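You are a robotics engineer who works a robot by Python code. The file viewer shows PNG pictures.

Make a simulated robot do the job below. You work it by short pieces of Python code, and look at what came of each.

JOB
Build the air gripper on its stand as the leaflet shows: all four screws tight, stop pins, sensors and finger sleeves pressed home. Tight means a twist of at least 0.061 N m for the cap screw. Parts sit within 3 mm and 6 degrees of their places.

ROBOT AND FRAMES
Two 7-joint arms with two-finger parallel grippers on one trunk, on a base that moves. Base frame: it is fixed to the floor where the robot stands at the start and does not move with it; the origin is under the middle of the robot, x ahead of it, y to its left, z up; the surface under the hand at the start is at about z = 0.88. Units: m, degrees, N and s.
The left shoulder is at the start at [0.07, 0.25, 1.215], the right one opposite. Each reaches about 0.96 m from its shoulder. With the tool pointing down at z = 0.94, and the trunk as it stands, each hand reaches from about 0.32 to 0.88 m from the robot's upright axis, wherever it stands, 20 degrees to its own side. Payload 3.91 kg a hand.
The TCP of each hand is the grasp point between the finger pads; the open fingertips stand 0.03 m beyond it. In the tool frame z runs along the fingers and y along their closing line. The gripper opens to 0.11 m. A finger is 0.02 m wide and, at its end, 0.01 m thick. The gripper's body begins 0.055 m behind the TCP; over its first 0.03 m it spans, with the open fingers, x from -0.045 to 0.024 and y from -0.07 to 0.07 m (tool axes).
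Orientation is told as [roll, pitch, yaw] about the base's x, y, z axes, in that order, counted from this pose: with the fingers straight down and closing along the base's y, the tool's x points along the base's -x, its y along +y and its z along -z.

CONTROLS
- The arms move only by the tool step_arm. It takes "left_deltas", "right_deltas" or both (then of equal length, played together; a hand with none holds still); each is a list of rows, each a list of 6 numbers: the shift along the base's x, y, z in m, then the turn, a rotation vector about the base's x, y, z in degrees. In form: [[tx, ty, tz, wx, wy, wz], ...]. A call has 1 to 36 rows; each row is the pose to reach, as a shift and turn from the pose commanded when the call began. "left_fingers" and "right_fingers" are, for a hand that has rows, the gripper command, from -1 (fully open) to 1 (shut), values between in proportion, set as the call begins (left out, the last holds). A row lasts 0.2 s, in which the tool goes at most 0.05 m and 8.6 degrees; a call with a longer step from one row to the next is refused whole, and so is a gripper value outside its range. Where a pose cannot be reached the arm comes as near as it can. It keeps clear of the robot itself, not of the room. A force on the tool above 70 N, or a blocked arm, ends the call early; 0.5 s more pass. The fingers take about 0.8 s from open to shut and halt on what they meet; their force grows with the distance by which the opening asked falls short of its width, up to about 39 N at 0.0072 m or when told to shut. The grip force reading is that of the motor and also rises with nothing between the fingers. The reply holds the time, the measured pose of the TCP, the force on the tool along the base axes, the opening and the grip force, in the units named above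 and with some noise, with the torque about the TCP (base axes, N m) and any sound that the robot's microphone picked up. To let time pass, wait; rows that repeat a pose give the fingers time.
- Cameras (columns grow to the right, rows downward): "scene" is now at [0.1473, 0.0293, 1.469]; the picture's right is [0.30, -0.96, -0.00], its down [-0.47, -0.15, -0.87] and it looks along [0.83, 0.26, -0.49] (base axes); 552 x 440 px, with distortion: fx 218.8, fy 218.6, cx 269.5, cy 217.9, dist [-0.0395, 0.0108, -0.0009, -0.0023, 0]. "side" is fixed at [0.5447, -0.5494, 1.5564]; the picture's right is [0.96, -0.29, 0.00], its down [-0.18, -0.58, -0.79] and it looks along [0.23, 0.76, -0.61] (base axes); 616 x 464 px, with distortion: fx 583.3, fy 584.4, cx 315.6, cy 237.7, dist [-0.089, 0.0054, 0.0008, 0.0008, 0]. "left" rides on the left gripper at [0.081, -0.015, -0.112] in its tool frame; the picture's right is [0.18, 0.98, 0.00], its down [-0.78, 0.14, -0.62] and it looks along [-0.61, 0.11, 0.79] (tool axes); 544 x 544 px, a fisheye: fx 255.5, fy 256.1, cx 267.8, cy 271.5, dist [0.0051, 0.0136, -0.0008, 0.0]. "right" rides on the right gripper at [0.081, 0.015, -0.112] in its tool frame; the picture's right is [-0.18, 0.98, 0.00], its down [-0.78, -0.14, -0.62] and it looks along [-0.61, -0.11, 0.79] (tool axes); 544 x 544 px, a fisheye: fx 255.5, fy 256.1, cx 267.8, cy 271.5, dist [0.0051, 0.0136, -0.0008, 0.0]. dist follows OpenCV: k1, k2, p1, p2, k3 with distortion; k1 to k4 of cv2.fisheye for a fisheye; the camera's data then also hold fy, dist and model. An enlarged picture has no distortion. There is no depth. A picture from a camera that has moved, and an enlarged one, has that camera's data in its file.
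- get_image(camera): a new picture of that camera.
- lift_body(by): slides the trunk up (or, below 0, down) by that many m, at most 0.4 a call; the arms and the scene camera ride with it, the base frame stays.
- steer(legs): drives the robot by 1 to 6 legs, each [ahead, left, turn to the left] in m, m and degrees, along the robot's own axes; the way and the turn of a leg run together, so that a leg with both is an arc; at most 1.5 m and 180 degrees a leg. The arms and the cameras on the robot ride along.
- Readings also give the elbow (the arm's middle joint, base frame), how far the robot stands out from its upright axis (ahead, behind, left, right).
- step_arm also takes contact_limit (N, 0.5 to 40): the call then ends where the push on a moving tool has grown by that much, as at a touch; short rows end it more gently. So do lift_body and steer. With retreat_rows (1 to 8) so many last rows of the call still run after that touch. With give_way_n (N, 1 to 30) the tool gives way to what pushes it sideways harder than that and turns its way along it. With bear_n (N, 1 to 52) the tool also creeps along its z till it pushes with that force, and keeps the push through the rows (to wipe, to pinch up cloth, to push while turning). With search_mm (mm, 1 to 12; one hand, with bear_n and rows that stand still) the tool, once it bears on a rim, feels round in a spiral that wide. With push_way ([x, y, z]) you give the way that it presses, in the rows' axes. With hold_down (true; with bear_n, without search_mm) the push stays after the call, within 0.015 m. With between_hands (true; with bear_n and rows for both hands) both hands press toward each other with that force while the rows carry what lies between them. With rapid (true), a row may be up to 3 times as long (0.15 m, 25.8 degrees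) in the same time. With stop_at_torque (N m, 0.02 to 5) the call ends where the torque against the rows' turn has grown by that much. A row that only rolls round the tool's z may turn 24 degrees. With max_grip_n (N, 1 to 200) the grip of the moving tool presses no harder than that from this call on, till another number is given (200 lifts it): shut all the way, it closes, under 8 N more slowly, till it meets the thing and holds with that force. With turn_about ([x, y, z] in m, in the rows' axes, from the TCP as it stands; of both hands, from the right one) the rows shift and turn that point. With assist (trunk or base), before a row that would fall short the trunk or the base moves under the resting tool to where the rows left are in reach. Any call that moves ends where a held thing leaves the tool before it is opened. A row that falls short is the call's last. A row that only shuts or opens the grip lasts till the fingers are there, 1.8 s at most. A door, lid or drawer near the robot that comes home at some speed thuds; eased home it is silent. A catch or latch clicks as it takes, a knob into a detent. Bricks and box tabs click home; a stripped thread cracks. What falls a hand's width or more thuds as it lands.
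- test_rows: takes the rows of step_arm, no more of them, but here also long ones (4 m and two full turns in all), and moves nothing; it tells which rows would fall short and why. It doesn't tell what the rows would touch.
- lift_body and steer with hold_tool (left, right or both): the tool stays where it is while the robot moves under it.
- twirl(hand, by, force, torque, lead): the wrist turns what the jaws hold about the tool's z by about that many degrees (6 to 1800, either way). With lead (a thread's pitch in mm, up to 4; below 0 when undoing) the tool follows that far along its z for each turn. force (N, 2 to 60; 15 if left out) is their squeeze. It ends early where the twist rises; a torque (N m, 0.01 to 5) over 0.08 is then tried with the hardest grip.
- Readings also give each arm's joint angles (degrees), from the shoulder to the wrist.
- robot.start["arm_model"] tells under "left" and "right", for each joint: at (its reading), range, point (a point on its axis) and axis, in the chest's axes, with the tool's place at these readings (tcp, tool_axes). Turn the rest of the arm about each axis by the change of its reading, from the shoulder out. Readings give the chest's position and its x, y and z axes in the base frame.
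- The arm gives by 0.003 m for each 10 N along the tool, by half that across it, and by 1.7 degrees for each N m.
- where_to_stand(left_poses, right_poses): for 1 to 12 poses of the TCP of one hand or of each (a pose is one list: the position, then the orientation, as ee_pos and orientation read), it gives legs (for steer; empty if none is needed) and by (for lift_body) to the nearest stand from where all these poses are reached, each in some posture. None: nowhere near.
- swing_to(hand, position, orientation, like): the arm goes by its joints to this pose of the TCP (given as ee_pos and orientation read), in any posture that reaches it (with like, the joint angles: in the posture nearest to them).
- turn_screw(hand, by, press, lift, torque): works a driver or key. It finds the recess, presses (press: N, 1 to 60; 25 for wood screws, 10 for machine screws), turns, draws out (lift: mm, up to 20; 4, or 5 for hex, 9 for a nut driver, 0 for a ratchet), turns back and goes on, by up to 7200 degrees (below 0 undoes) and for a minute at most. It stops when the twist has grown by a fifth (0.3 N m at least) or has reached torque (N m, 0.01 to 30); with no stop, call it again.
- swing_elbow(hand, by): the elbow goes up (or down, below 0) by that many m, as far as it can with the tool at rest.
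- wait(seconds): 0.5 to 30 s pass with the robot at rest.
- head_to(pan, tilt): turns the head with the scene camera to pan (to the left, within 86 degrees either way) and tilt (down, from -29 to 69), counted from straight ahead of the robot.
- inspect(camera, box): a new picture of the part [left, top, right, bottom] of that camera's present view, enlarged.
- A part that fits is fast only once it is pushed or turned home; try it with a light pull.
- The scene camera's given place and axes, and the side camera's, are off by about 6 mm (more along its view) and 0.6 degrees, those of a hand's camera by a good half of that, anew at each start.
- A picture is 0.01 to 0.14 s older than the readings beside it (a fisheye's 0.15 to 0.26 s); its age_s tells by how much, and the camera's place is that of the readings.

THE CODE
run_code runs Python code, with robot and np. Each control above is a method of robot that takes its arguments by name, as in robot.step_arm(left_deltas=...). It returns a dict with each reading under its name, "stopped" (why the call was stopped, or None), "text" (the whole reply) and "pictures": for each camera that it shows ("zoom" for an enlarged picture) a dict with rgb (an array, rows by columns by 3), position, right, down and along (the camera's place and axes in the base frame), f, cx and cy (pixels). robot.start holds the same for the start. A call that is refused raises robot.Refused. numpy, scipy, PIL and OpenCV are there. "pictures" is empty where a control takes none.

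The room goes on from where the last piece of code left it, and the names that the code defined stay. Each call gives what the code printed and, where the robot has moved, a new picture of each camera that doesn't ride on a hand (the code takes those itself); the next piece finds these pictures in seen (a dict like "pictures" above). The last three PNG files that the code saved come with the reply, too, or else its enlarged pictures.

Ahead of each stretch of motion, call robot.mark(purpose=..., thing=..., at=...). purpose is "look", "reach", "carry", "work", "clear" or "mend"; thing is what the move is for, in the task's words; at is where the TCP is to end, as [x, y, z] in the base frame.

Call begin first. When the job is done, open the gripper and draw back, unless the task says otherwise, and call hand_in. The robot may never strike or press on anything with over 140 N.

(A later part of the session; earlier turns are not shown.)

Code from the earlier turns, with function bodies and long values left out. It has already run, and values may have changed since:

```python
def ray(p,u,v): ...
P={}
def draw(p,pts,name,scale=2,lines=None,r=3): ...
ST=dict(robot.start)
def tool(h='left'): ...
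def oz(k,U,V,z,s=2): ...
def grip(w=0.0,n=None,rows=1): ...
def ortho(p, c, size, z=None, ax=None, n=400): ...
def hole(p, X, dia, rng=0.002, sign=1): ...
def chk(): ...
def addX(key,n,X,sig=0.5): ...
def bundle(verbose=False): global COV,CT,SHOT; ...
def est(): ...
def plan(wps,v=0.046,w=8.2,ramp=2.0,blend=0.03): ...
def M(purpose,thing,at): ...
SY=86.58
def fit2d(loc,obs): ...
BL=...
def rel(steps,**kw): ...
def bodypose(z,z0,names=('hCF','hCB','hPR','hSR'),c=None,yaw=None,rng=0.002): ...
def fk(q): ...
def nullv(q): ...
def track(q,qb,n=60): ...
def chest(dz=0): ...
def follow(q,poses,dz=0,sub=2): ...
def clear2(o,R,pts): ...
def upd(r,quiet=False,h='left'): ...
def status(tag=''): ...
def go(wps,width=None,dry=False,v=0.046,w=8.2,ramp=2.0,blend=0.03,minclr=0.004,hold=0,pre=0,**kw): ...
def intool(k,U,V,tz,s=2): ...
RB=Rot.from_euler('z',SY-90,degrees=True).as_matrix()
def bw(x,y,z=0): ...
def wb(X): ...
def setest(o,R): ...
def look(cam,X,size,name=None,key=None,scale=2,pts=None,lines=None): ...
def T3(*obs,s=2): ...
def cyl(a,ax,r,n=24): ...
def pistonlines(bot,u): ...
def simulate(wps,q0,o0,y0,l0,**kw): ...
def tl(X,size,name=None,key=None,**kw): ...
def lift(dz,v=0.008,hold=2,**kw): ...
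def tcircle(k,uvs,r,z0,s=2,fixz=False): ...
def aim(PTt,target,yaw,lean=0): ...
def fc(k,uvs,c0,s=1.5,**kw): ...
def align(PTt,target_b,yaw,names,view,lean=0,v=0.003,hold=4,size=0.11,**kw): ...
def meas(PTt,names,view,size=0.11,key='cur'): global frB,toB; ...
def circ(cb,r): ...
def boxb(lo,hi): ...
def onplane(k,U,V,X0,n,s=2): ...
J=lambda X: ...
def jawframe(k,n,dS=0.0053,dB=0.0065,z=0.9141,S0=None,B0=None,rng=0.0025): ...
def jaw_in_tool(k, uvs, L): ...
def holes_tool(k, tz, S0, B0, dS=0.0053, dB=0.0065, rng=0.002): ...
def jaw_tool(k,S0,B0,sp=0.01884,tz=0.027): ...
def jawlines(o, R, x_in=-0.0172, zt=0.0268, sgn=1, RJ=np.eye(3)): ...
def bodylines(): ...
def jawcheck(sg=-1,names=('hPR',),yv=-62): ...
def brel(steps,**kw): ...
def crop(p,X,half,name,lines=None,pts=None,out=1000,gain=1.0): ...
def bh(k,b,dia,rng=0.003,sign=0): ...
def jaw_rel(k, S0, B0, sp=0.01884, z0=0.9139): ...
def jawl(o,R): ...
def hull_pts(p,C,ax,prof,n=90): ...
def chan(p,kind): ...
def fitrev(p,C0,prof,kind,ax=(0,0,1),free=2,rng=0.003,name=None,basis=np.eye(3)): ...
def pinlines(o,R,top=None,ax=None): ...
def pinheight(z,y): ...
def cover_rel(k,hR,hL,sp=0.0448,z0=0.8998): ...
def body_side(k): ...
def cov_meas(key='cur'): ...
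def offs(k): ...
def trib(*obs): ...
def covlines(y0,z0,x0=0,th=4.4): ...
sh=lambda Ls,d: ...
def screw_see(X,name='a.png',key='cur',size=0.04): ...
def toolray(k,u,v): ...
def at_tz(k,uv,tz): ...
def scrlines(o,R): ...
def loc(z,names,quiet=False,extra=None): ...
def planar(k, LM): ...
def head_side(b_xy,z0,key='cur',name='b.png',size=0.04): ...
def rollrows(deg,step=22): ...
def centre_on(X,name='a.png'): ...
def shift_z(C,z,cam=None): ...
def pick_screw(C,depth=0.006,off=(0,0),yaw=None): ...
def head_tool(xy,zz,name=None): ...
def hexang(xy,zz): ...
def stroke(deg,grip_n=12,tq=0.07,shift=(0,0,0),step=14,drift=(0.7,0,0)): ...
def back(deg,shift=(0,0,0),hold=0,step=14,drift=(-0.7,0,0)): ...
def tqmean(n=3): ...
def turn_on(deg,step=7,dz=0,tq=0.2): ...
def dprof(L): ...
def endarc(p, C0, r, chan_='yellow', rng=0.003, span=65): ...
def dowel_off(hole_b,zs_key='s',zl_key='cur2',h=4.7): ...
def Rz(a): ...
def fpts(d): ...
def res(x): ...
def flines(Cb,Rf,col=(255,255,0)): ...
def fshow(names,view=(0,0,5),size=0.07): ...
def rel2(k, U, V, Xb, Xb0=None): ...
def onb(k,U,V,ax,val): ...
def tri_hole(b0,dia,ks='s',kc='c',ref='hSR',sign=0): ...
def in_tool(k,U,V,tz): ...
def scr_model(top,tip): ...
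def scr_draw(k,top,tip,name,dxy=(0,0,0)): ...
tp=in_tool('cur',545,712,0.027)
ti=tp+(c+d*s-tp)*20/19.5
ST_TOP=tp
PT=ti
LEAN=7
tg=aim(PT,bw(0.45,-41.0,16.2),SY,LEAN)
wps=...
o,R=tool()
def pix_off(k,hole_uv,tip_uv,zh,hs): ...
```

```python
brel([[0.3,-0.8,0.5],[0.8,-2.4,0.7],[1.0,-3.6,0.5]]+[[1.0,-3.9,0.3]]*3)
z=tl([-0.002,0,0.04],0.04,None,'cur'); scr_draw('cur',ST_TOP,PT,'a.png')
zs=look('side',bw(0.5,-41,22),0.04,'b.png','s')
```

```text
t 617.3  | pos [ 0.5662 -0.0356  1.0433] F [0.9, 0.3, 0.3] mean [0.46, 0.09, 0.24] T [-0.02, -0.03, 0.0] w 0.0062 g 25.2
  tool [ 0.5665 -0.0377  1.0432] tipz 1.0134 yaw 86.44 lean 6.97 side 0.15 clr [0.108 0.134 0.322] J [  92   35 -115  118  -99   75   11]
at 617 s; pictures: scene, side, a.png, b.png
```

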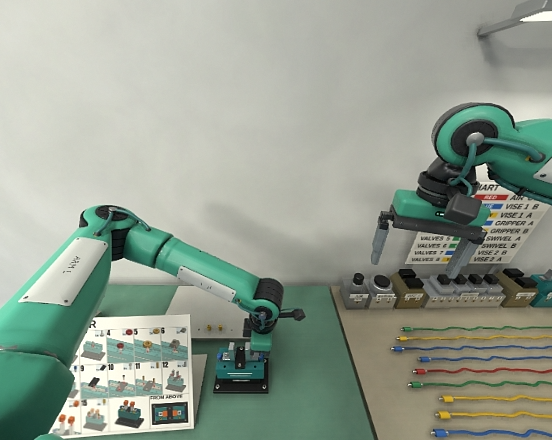

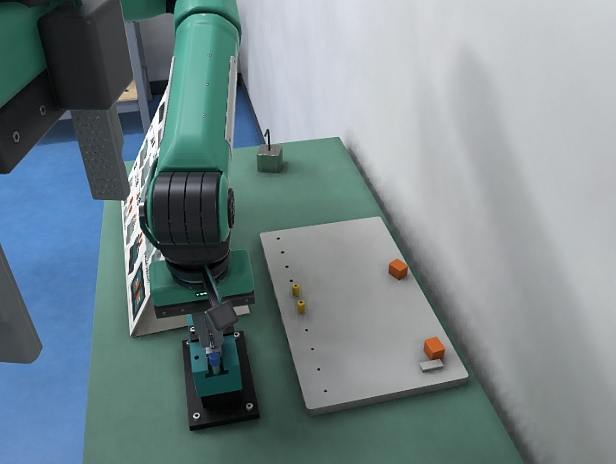

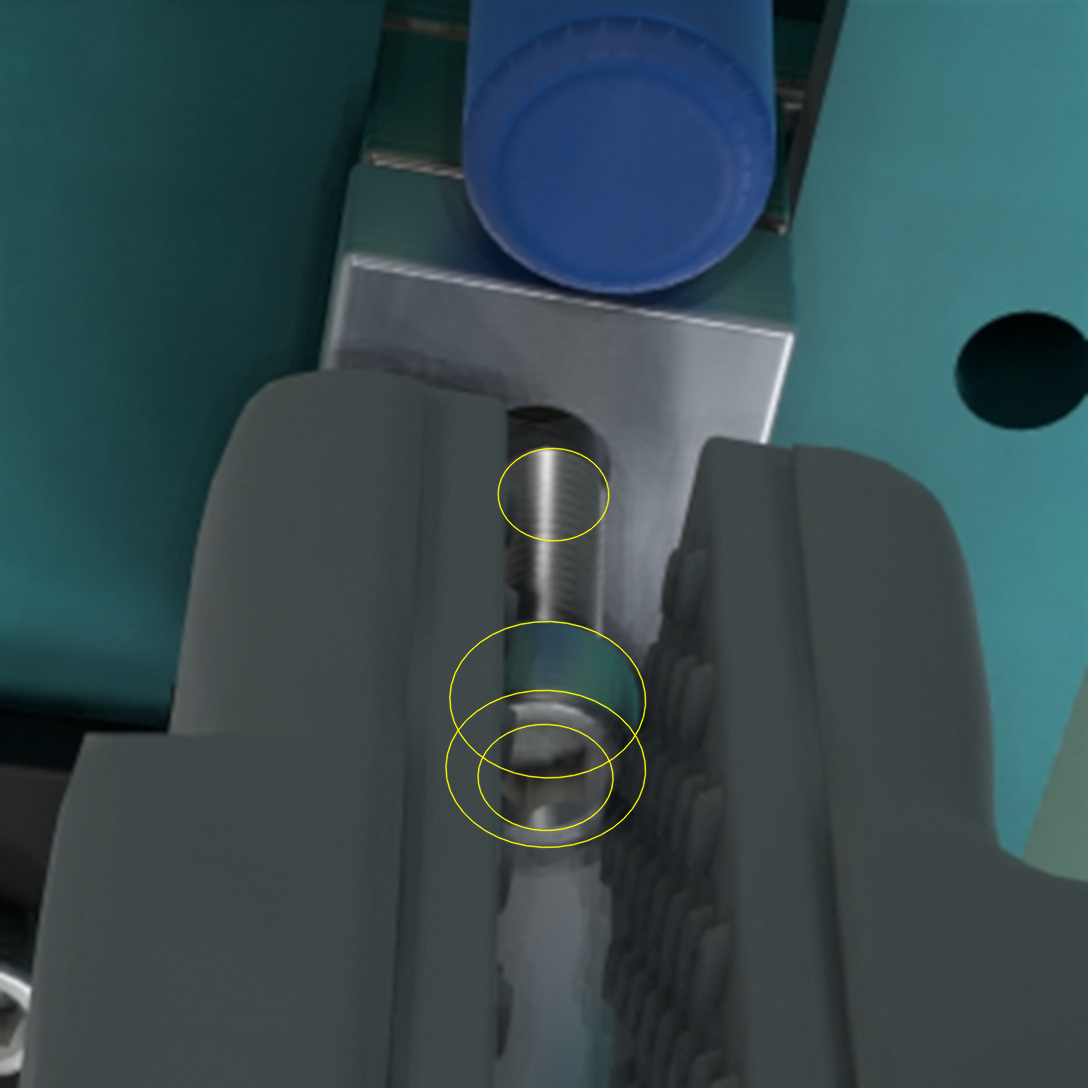

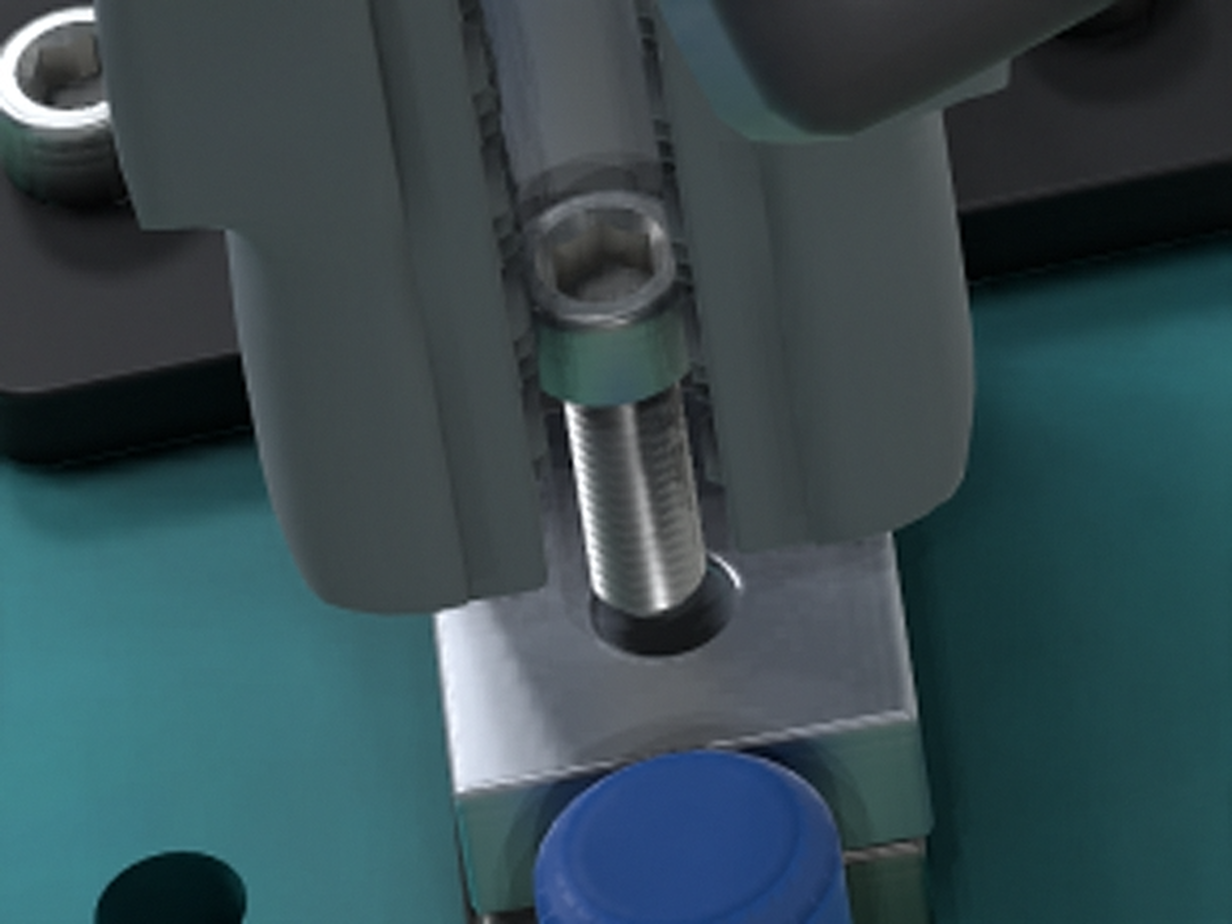

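```python
r=brel([[0.3,0.1,-d] for d in [0.6,1.3,2.0,2.8,3.8,5,6.4,7.8,9.0,9.8,10.6,11.4,12.0]],contact_limit=3.5)
b=meas(PT,['hSR','sB'],(0,-20,5),0.12)
z=tl([-0.002,0,0.035],0.04,None,'cur'); scr_draw('cur',ST_TOP,PT,'a.png')
zs=look('side',bw(0.5,-41,22),0.04,'b.png','s')
look('scene',bw(0,-42,15),0.07,'c.png','c')
```

```text
t 620.1  | pos [ 0.566  -0.0358  1.0313] F [-0.5, -0.6, 0.4] mean None T [-0.02, -0.02, 0.0] w 0.0062 g 24.7
  tool [ 0.5675 -0.0374  1.0314] tipz 1.0016 yaw 86.33 lean 6.98 side 0.16 clr [0.099 0.133 0.32 ] J [  91   34 -116  117 -100   74   11]
loc: n 2 seen off [ 0.83 -2.42  0.06 -0.06] res 0.04 | tips in body [  0.38 -46.37  20.56] yaw 86.40 lean 6.98
   PART at [  0.2  -42.15   5.72]
at 620 s; pictures: scene, side, a.png, b.png, c.png
```

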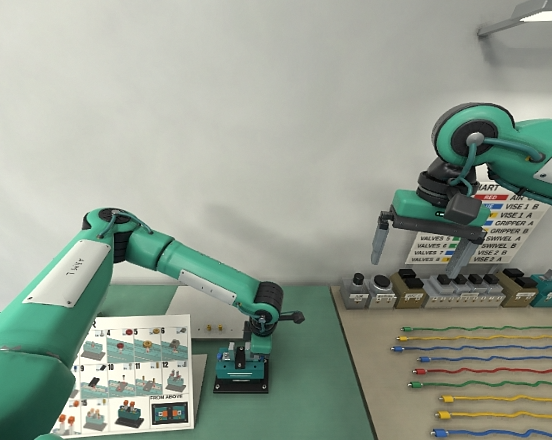

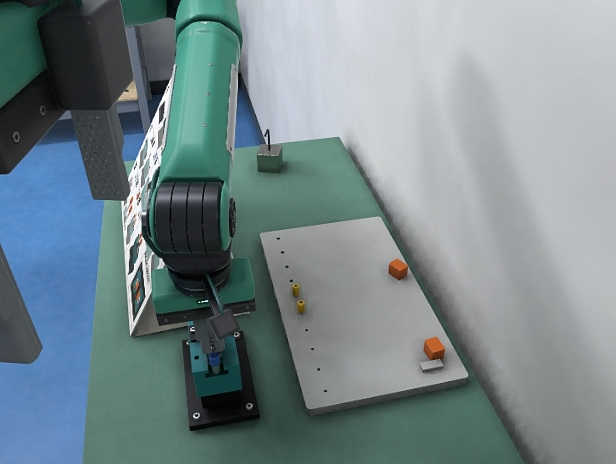

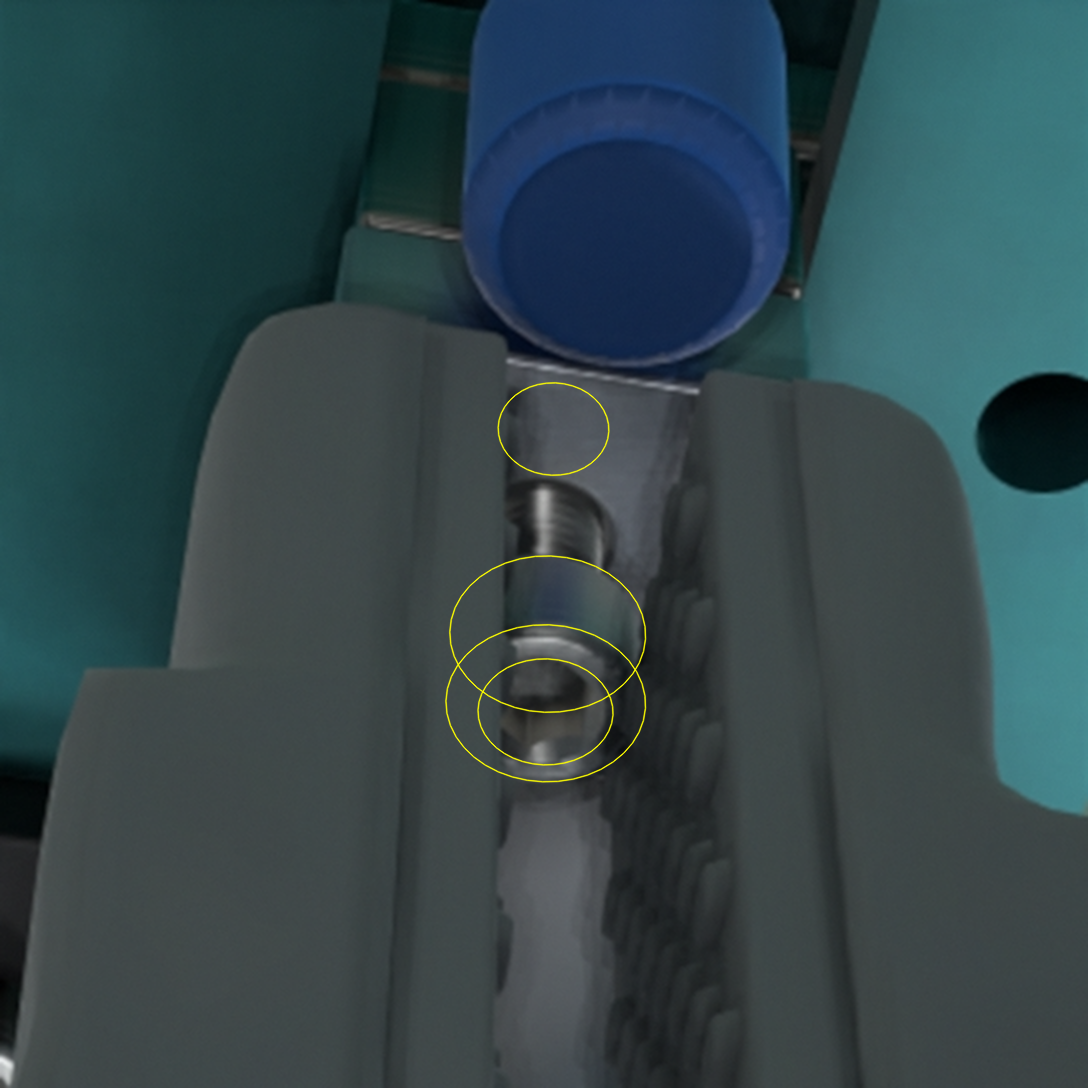

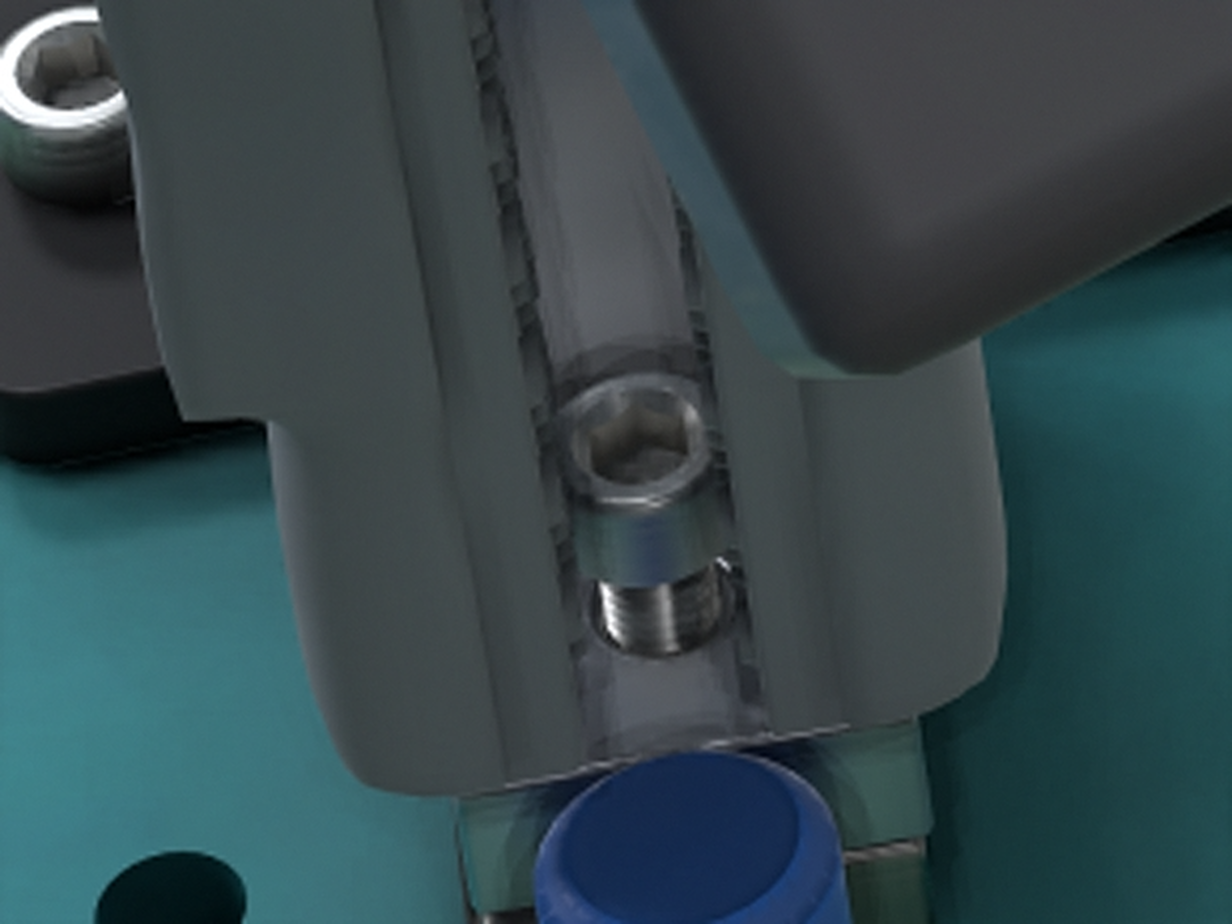

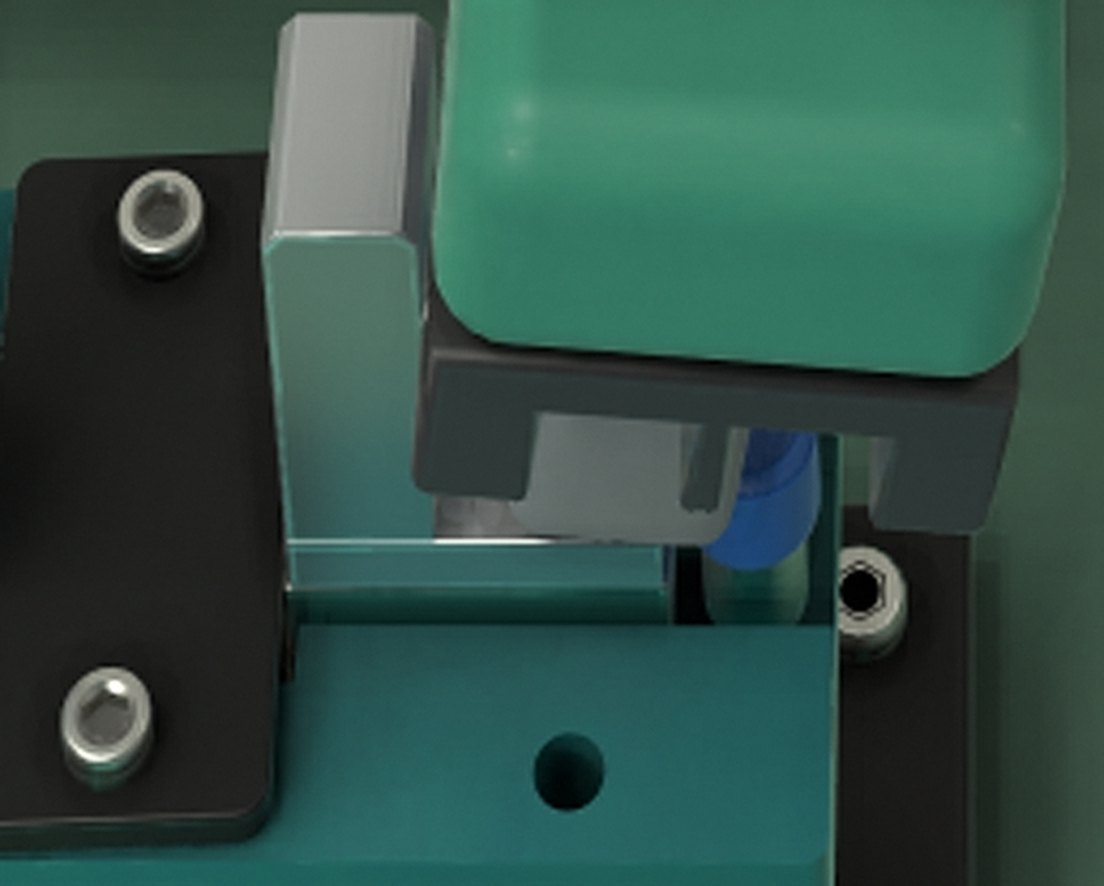

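```python
r=brel([[0,0.1,-d] for d in [0.5,1.0,1.5,2.0,2.5,3.0,3.4]],contact_limit=3.5)
zs=look('side',bw(0.5,-41,22),0.04,'b.png','s')
look('side',[0.777,0.574,0.95],0.14,'a.png','s_key')
look('scene',[0.777,0.574,0.95],0.16,'c.png','c_key')
```

```text
t 622.2 STOP stopped in row 7 (left hand): the force on the tool changed by as much as was asked; the commanded pose now li | pos [ 0.5662 -0.0359  1.0293] F [0.3, -0.2, -0.5] mean None T [0.01, 0.0, -0.01] w 0.0062 g 25.0
  tool [ 0.5672 -0.0375  1.0282] tipz 0.9985 yaw 86.38 lean 7.01 side 0.16 clr [0.096 0.133 0.321] J [  91   34 -116  117 -100   74   11]
at 622 s; pictures: scene, side, b.png, a.png, c.png
```

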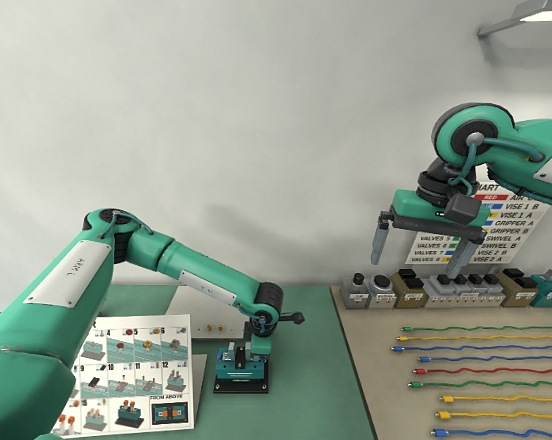

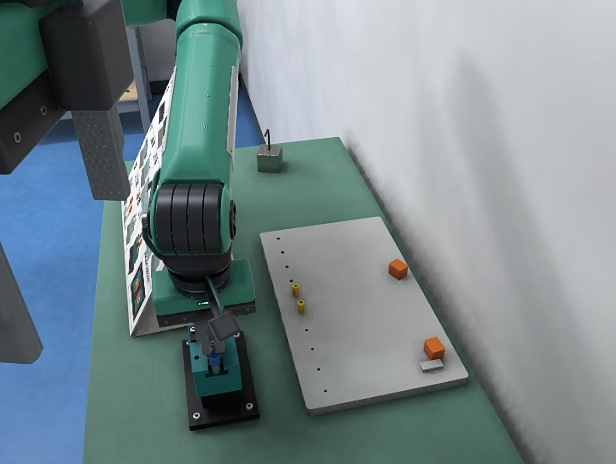

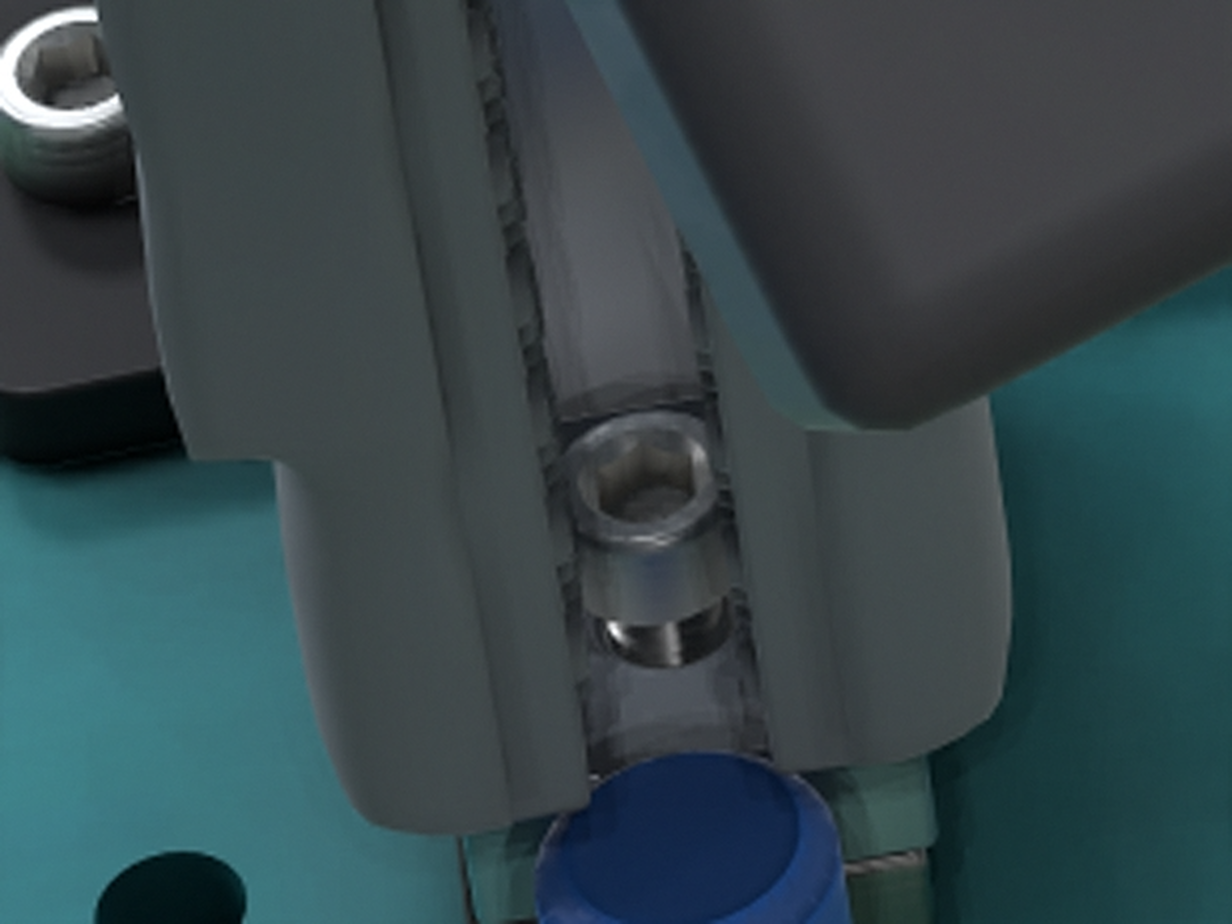

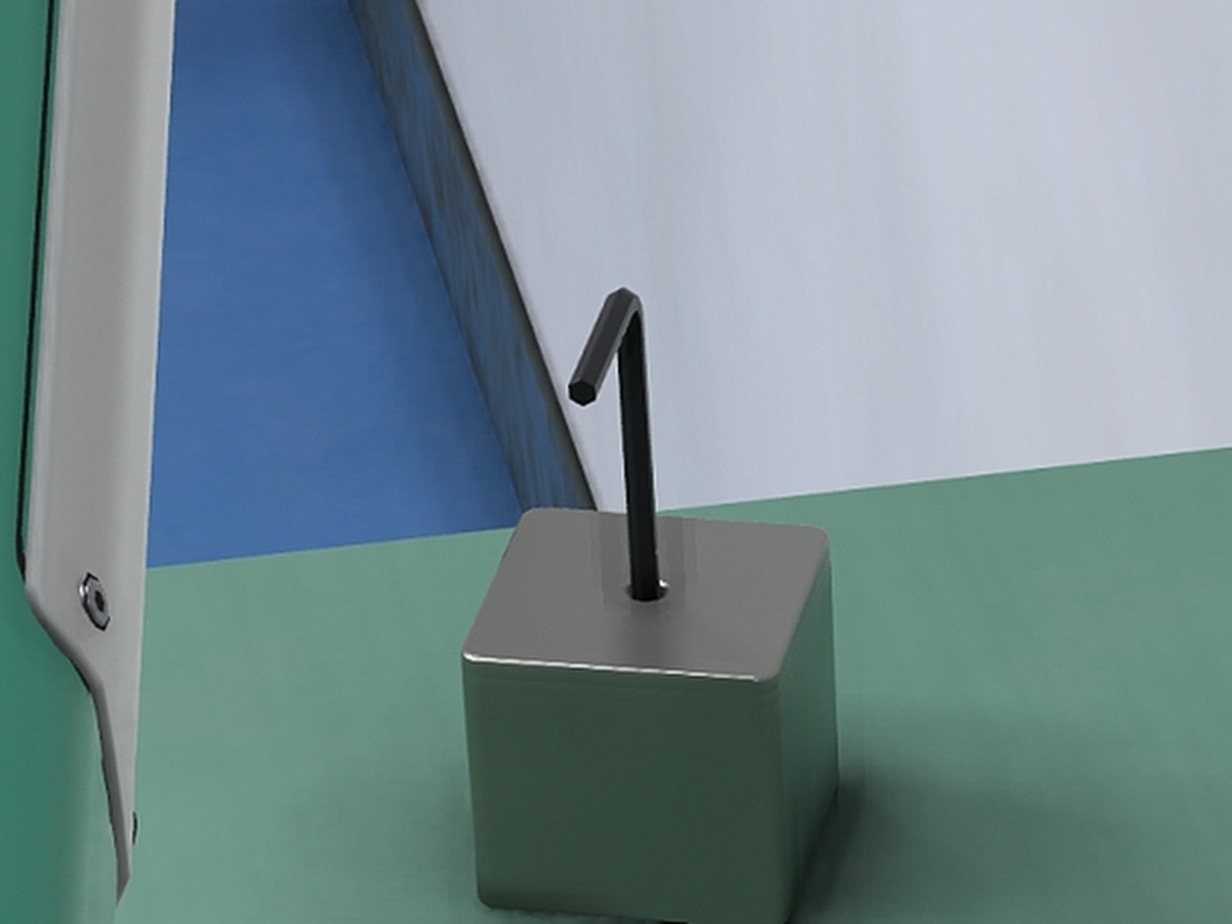

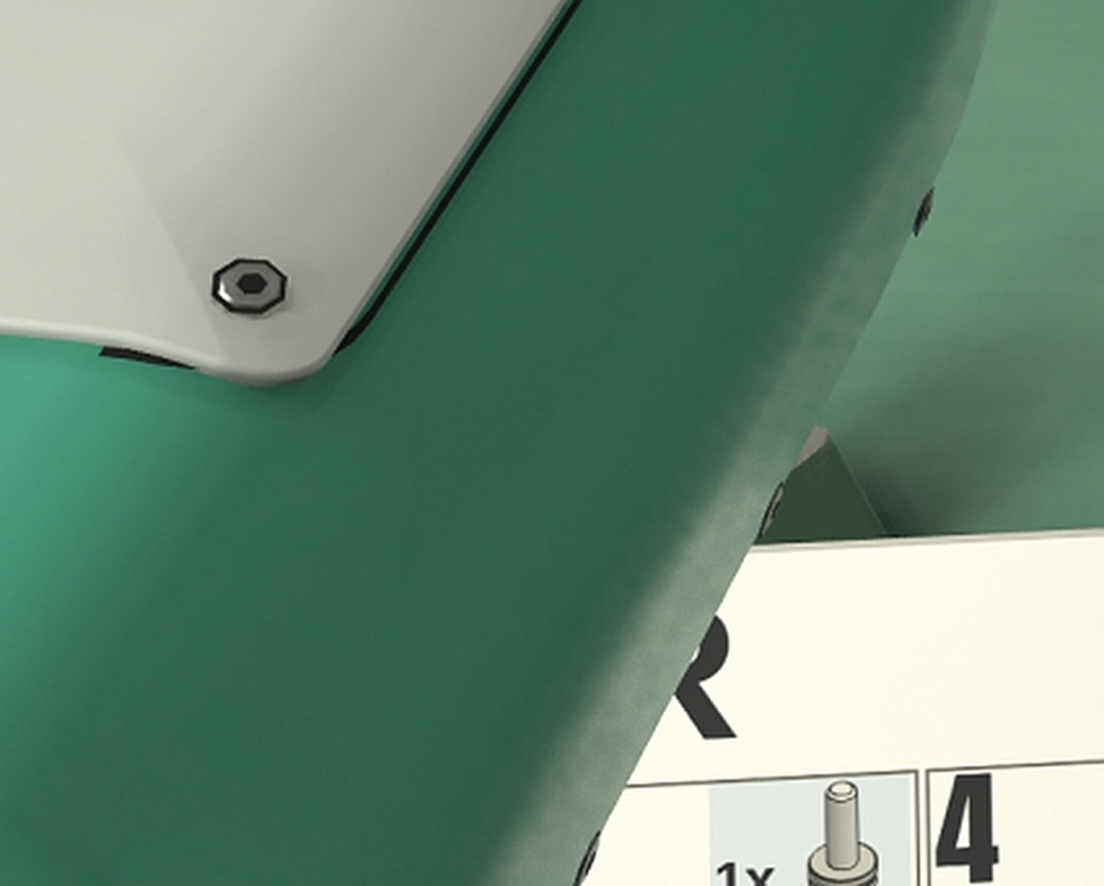

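```python
H=oz('s_key',647,592,0.928); print('hole',H)
c,d=ray(P['s_key'],(633+.5)/2-.5,(300+.5)/2-.5); n=np.array([d[0],d[1],0]); n/=np.linalg.norm(n)
B=c+d*((H-c)@n)/(d@n); print('corner',B)
E=oz('s_key',582,392,B[2]); print('end',E,np.linalg.norm(E-B),np.degrees(np.arctan2(*(E-B)[1::-1])))
for uv in [(463,655),(775,683),(830,530),(525,508)]: print(oz('s_key',*uv,0.928))
print('bottom',onplane('s_key',480,903,oz('s_key',463,655,0.928),n))
draw(P['l0_key'],{'H':H,'B':B,'E':E},'a.png')
```

```text
hole [0.7794 0.5734 0.928 ]
corner [0.7797 0.5734 0.9778]
end [0.7657 0.5467 0.9778] 0.030166535343853846 -117.59742109504177
[0.748  0.5623 0.928 ]
[0.7916 0.5402 0.928 ]
[0.8114 0.5846 0.928 ]
[0.7672 0.6053 0.928 ]
bottom [0.748  0.5623 0.8841]
at 622 s; pictures: a.png
```

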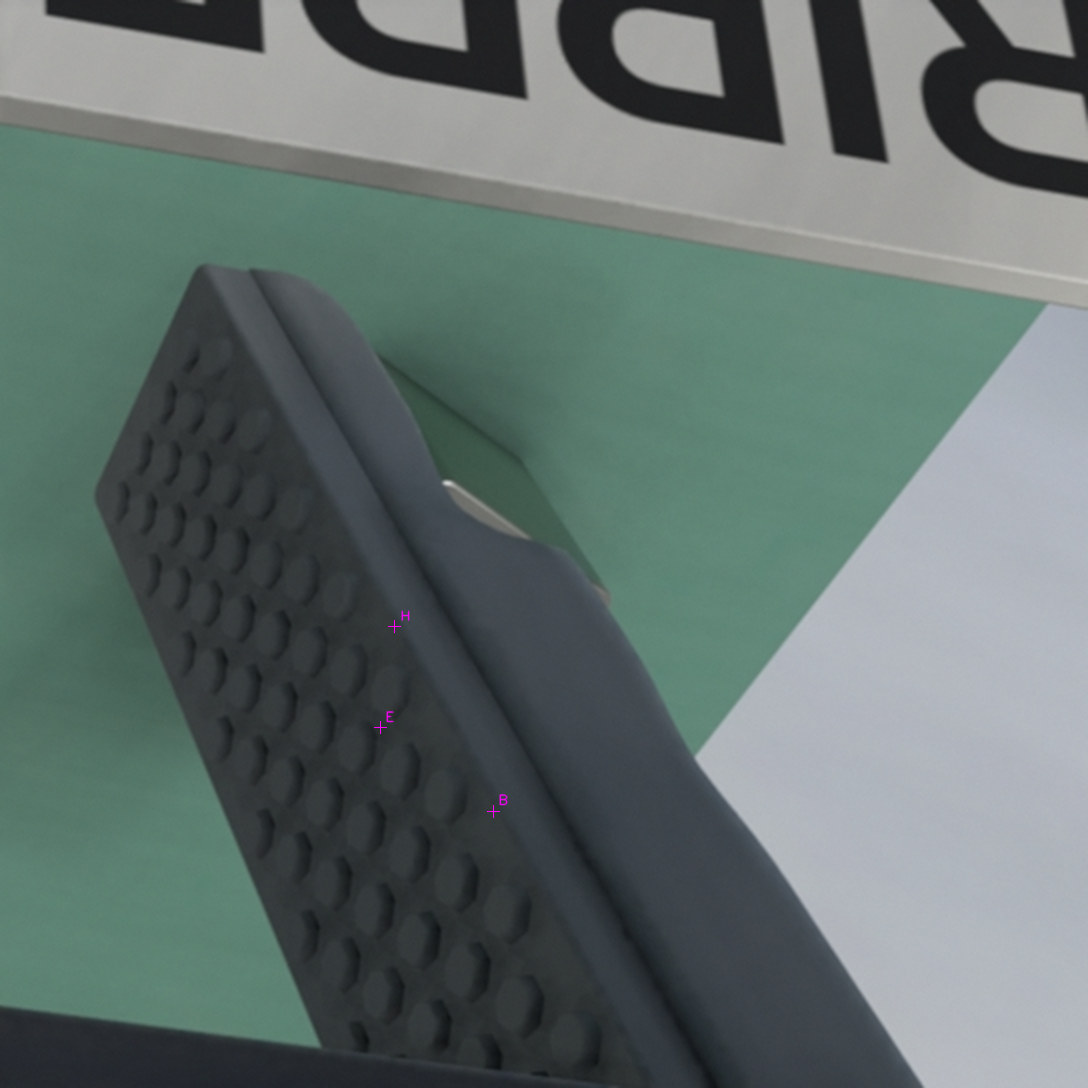

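```python
o,R=tool(); KY=62.4; Bk=np.array([0.780,0.576,0.976])
g=Bk+[0,0,0.03+0.016]
wps=[(o+[0,-0.002,0.02],SY,7),(o+[0.004,-0.002,0.065],SY,6),([0.72,0.03,1.11],80,0),([0.77,0.40,1.075],68,0),(g+[0,-0.01,0.03],KY,0),(g,KY,0)]
go(wps,dry=True,v=0.04,ramp=3,blend=[0.005,0.015,0.08,0.08,0.02])
rows,poses,q_=plan(wps,0.04,8.2,3,[0.005,0.015,0.08,0.08,0.02]); f=follow(ST['left_joint angles'],poses)
for (p,Rr),ff in list(zip(poses,f))[::2]: print(p.round(3),clear2(p,Rr,ff[1]).round(3),np.round(ff[0]))
go(wps+[(Bk+[0,0,0.007],KY,0)],dry=True,v=0.04,ramp=3,blend=[0.005,0.015,0.08,0.08,0.02,0.01])
```

```text
rows 23 min clr arm/hand/wall [0.086 0.071 0.139] reach 0.679 joint margin [71. 57. 28. 25. 65. 38. 51.]
every row is in reach
[ 0.567 -0.038  1.035] [0.101 0.134 0.321 0.437] [  91.   34. -116.  117.  -99.   74.   11.]
[ 0.572 -0.039  1.086] [0.139 0.136 0.316 0.425] [  96.   36. -113.  119.  -94.   77.    9.]
[ 0.64  -0.007  1.101] [0.139 0.102 0.249 0.456] [  98.   44. -112.  114.  -92.   76.   -7.]
[0.702 0.038 1.106] [0.144 0.078 0.188 0.492] [  98.   50. -112.  107.  -90.   74.  -24.]
[0.731 0.11  1.102] [0.146 0.072 0.163 0.502] [  98.   59. -113.  105.  -90.   74.  -37.]
[0.741 0.188 1.095] [0.14  0.076 0.156 0.507] [  99.   67. -114.  104.  -90.   74.  -49.]
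[0.752 0.265 1.088] [0.131 0.085 0.15  0.523] [  99.   74. -115.  101.  -91.   74.  -62.]
[0.762 0.342 1.08 ] [0.123 0.096 0.144 0.55 ] [  99.   80. -115.   95.  -90.   74.  -75.]
[0.77  0.42  1.072] [0.116 0.104 0.14  0.585] [  98.   84. -116.   87.  -88.   73.  -89.]
[0.776 0.497 1.062] [0.109 0.11  0.139 0.626] [  97.   85. -116.   77.  -85.   71. -104.]
[0.78  0.566 1.046] [0.1   0.115 0.139 0.669] [  94.   84. -118.   66.  -79.   69. -118.]
[0.78  0.576 1.022] [0.086 0.119 0.14  0.679] [  91.   83. -119.   62.  -76.   65. -121.]
rows 24 min clr arm/hand/wall [0.064 0.071 0.139] reach 0.69 joint margin [71. 57. 26. 25. 65. 38. 49.]
every row is in reach
at 622 s; pictures: scene, side
```

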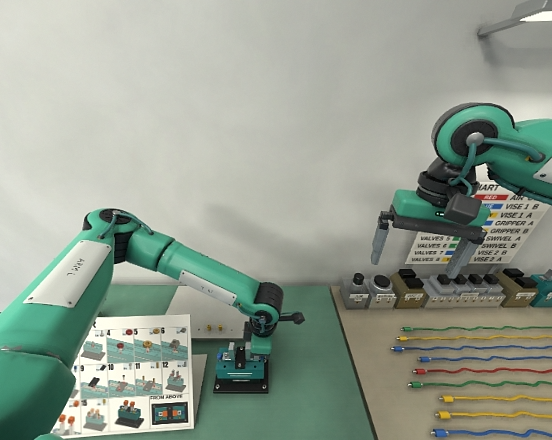

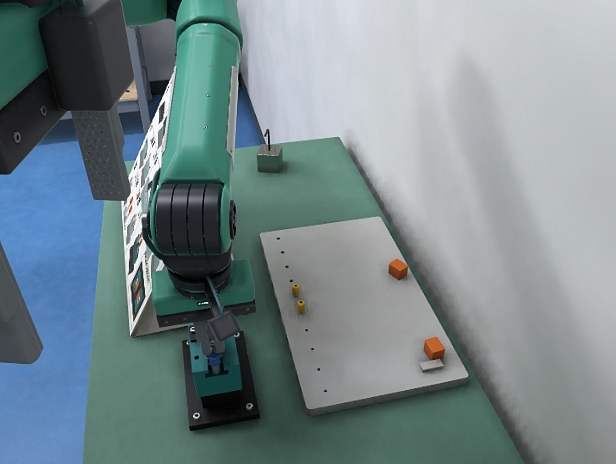

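```python
M('clear','cap screw',o+[0,0,0.06]); M('reach','hex key',g)
go(wps,width=0.018,pre=2,v=0.036,ramp=4,blend=[0.005,0.015,0.08,0.08,0.02],hold=4,max_grip_n=200)
z=look('left',Bk-[0,0,0.025],0.10,'a.png','l_key')
zs=look('side',Bk-[0,0,0.015],0.12,'b.png','s_key2')
look('side',bw(0,-10,15),0.12,None,'s')
look('scene',bw(0,0,15),0.14,'c.png','c')
Xh=tri_hole((0.5,-41.3,20.8),0.0055,sign=1)
print('left head',bh('c',(0.3,39.7,20.8),0.0055),bh('c',BL['hSL']*1e3,0.0065))
```

```text
t 629.5  | pos [0.78   0.5789 1.0235] F [-0.3, -0.1, -0.2] mean [0.14, -0.12, -0.18] T [0.02, 0.03, 0.02] w 0.0183 g 0.0
  tool [0.7798 0.5781 1.0219] tipz 0.9919 yaw 62.39 lean -0.03 side -0.23 clr [0.085 0.119 0.14 ] J [  88   83 -116   62  -76   65 -121]
   miss mm [-0.19  2.09 -0.08]
    s ref off [-0.02 -0.33  0.  ] 15.9 d 5.72 s 9.3
    c ref off [ 0.68 -1.23  0.  ] 11.8 d 5.50 s 9.4
   hole at [  0.26 -40.81  20.67] miss 0.20
left head (array([ 0.86, 39.3 , 20.8 ]), np.float64(5.54), np.float64(8.6)) (array([-21.59,  40.86,   0.  ]), np.float64(6.52), np.float64(9.5))
at 629 s; pictures: scene, side, a.png, b.png, c.png
```

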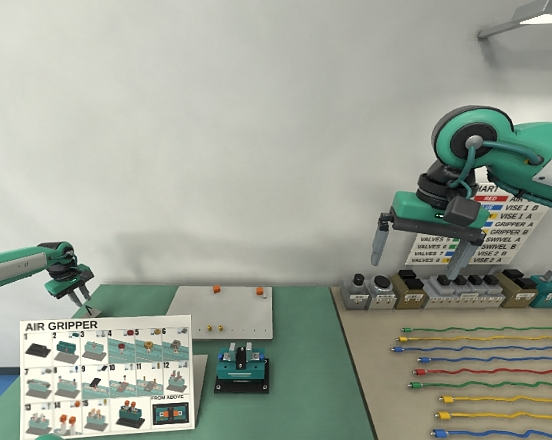

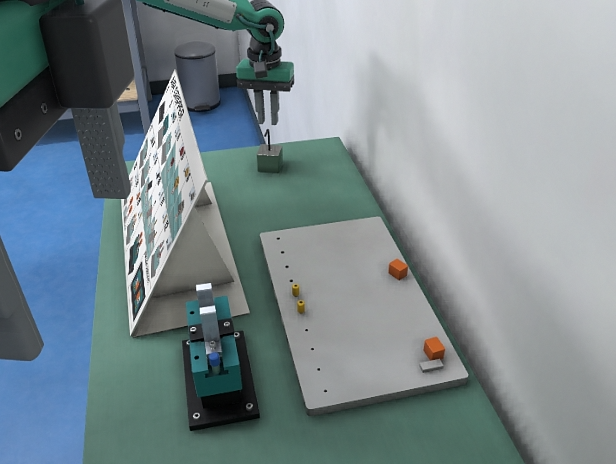

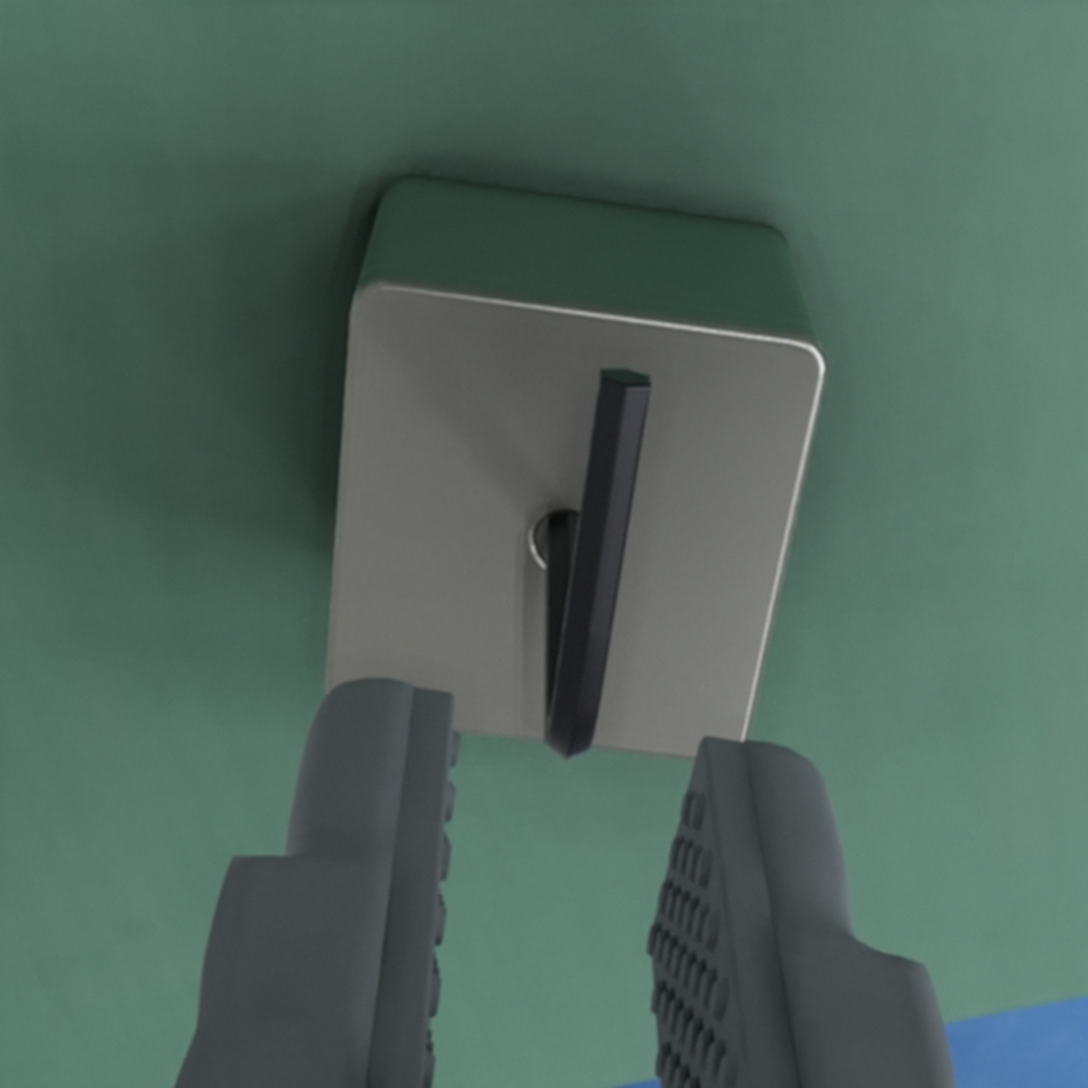

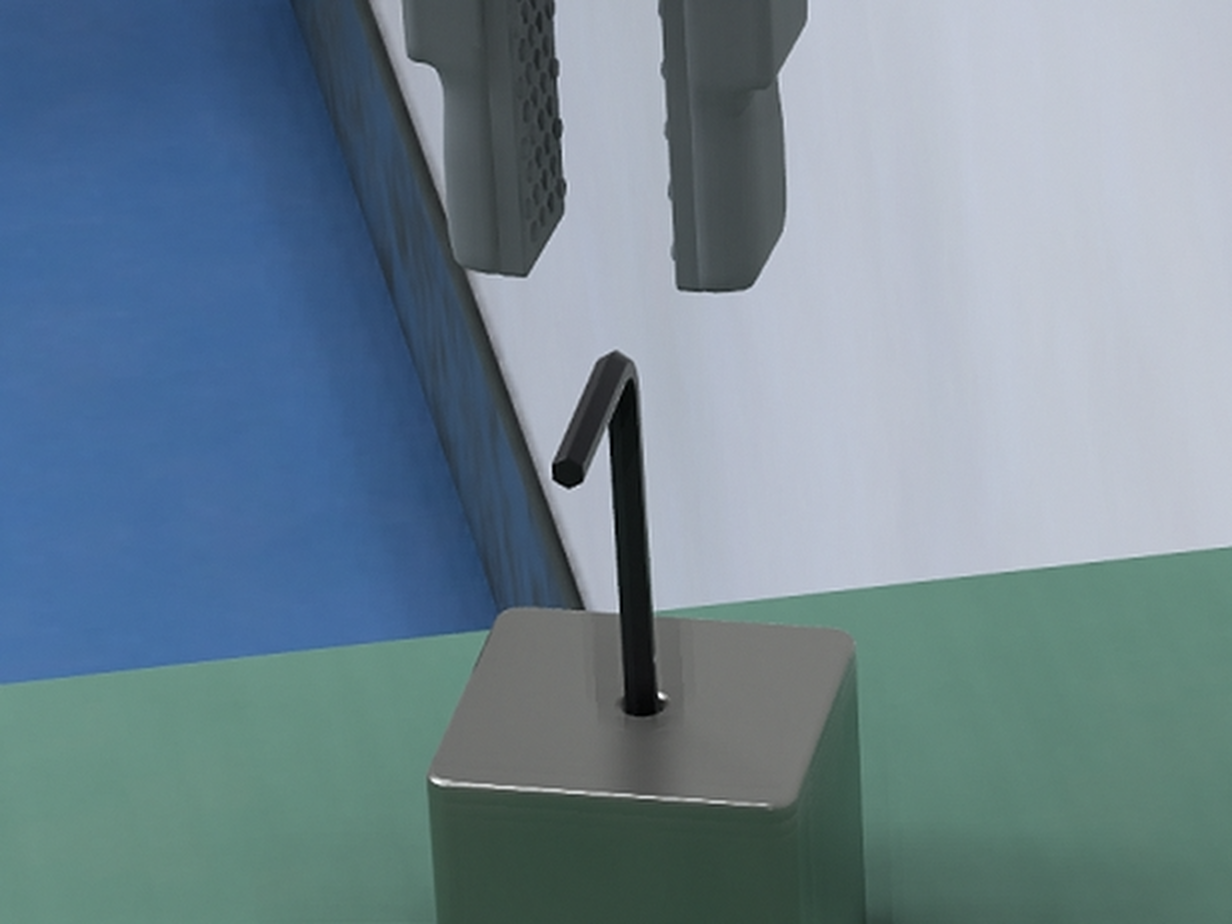

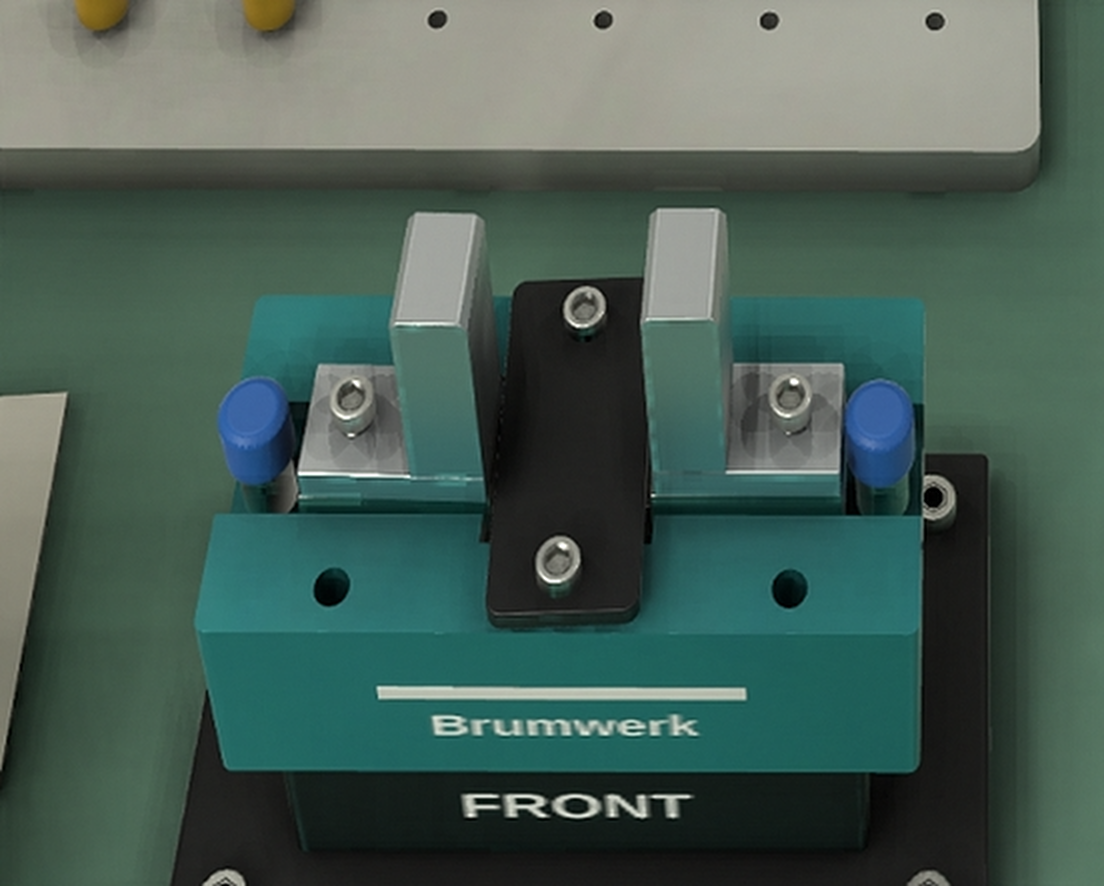

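```python
BL['sL']=np.array([0.0001,0.0404,0.0207]); BL['sR']=np.array([0.00026,-0.0408,0.0207]); HD['sL']=HD['sR']=0.0055
print('end',T3(('l_key',625,378),('s_key2',568,472)))
print('hole',T3(('l_key',563,540),('s_key2',642,704)))
print('corner top',T3(('l_key',568,757),('s_key2',616,350)))
for a,b in [((372,283),(430,778)),((822,350),(792,805))]: print(T3(('l_key',*a),('s_key2',*b)),T3(('l_key',*b if False else a),('s_key2',*b)))
o,R=tool(); draw(P['s_key2'],None,'b.png',2,fingerlines())
z=look('scene',Bk-[0,0,0.01],0.1,'c.png','c_key',lines=fingerlines())
```

```text
Traceback (most recent call last):
  File "code244", line 5
    for a,b in [((372,283),(430,778)),((822,350),(792,805))]: print(T3(('l_key',*a),('s_key2',*b)),T3(('l_key',*b if False else a),('s_key2',*b)))
                                                                                                                  ^^
SyntaxError: invalid syntax
at 629 s; pictures: none, as the robot has not moved
```

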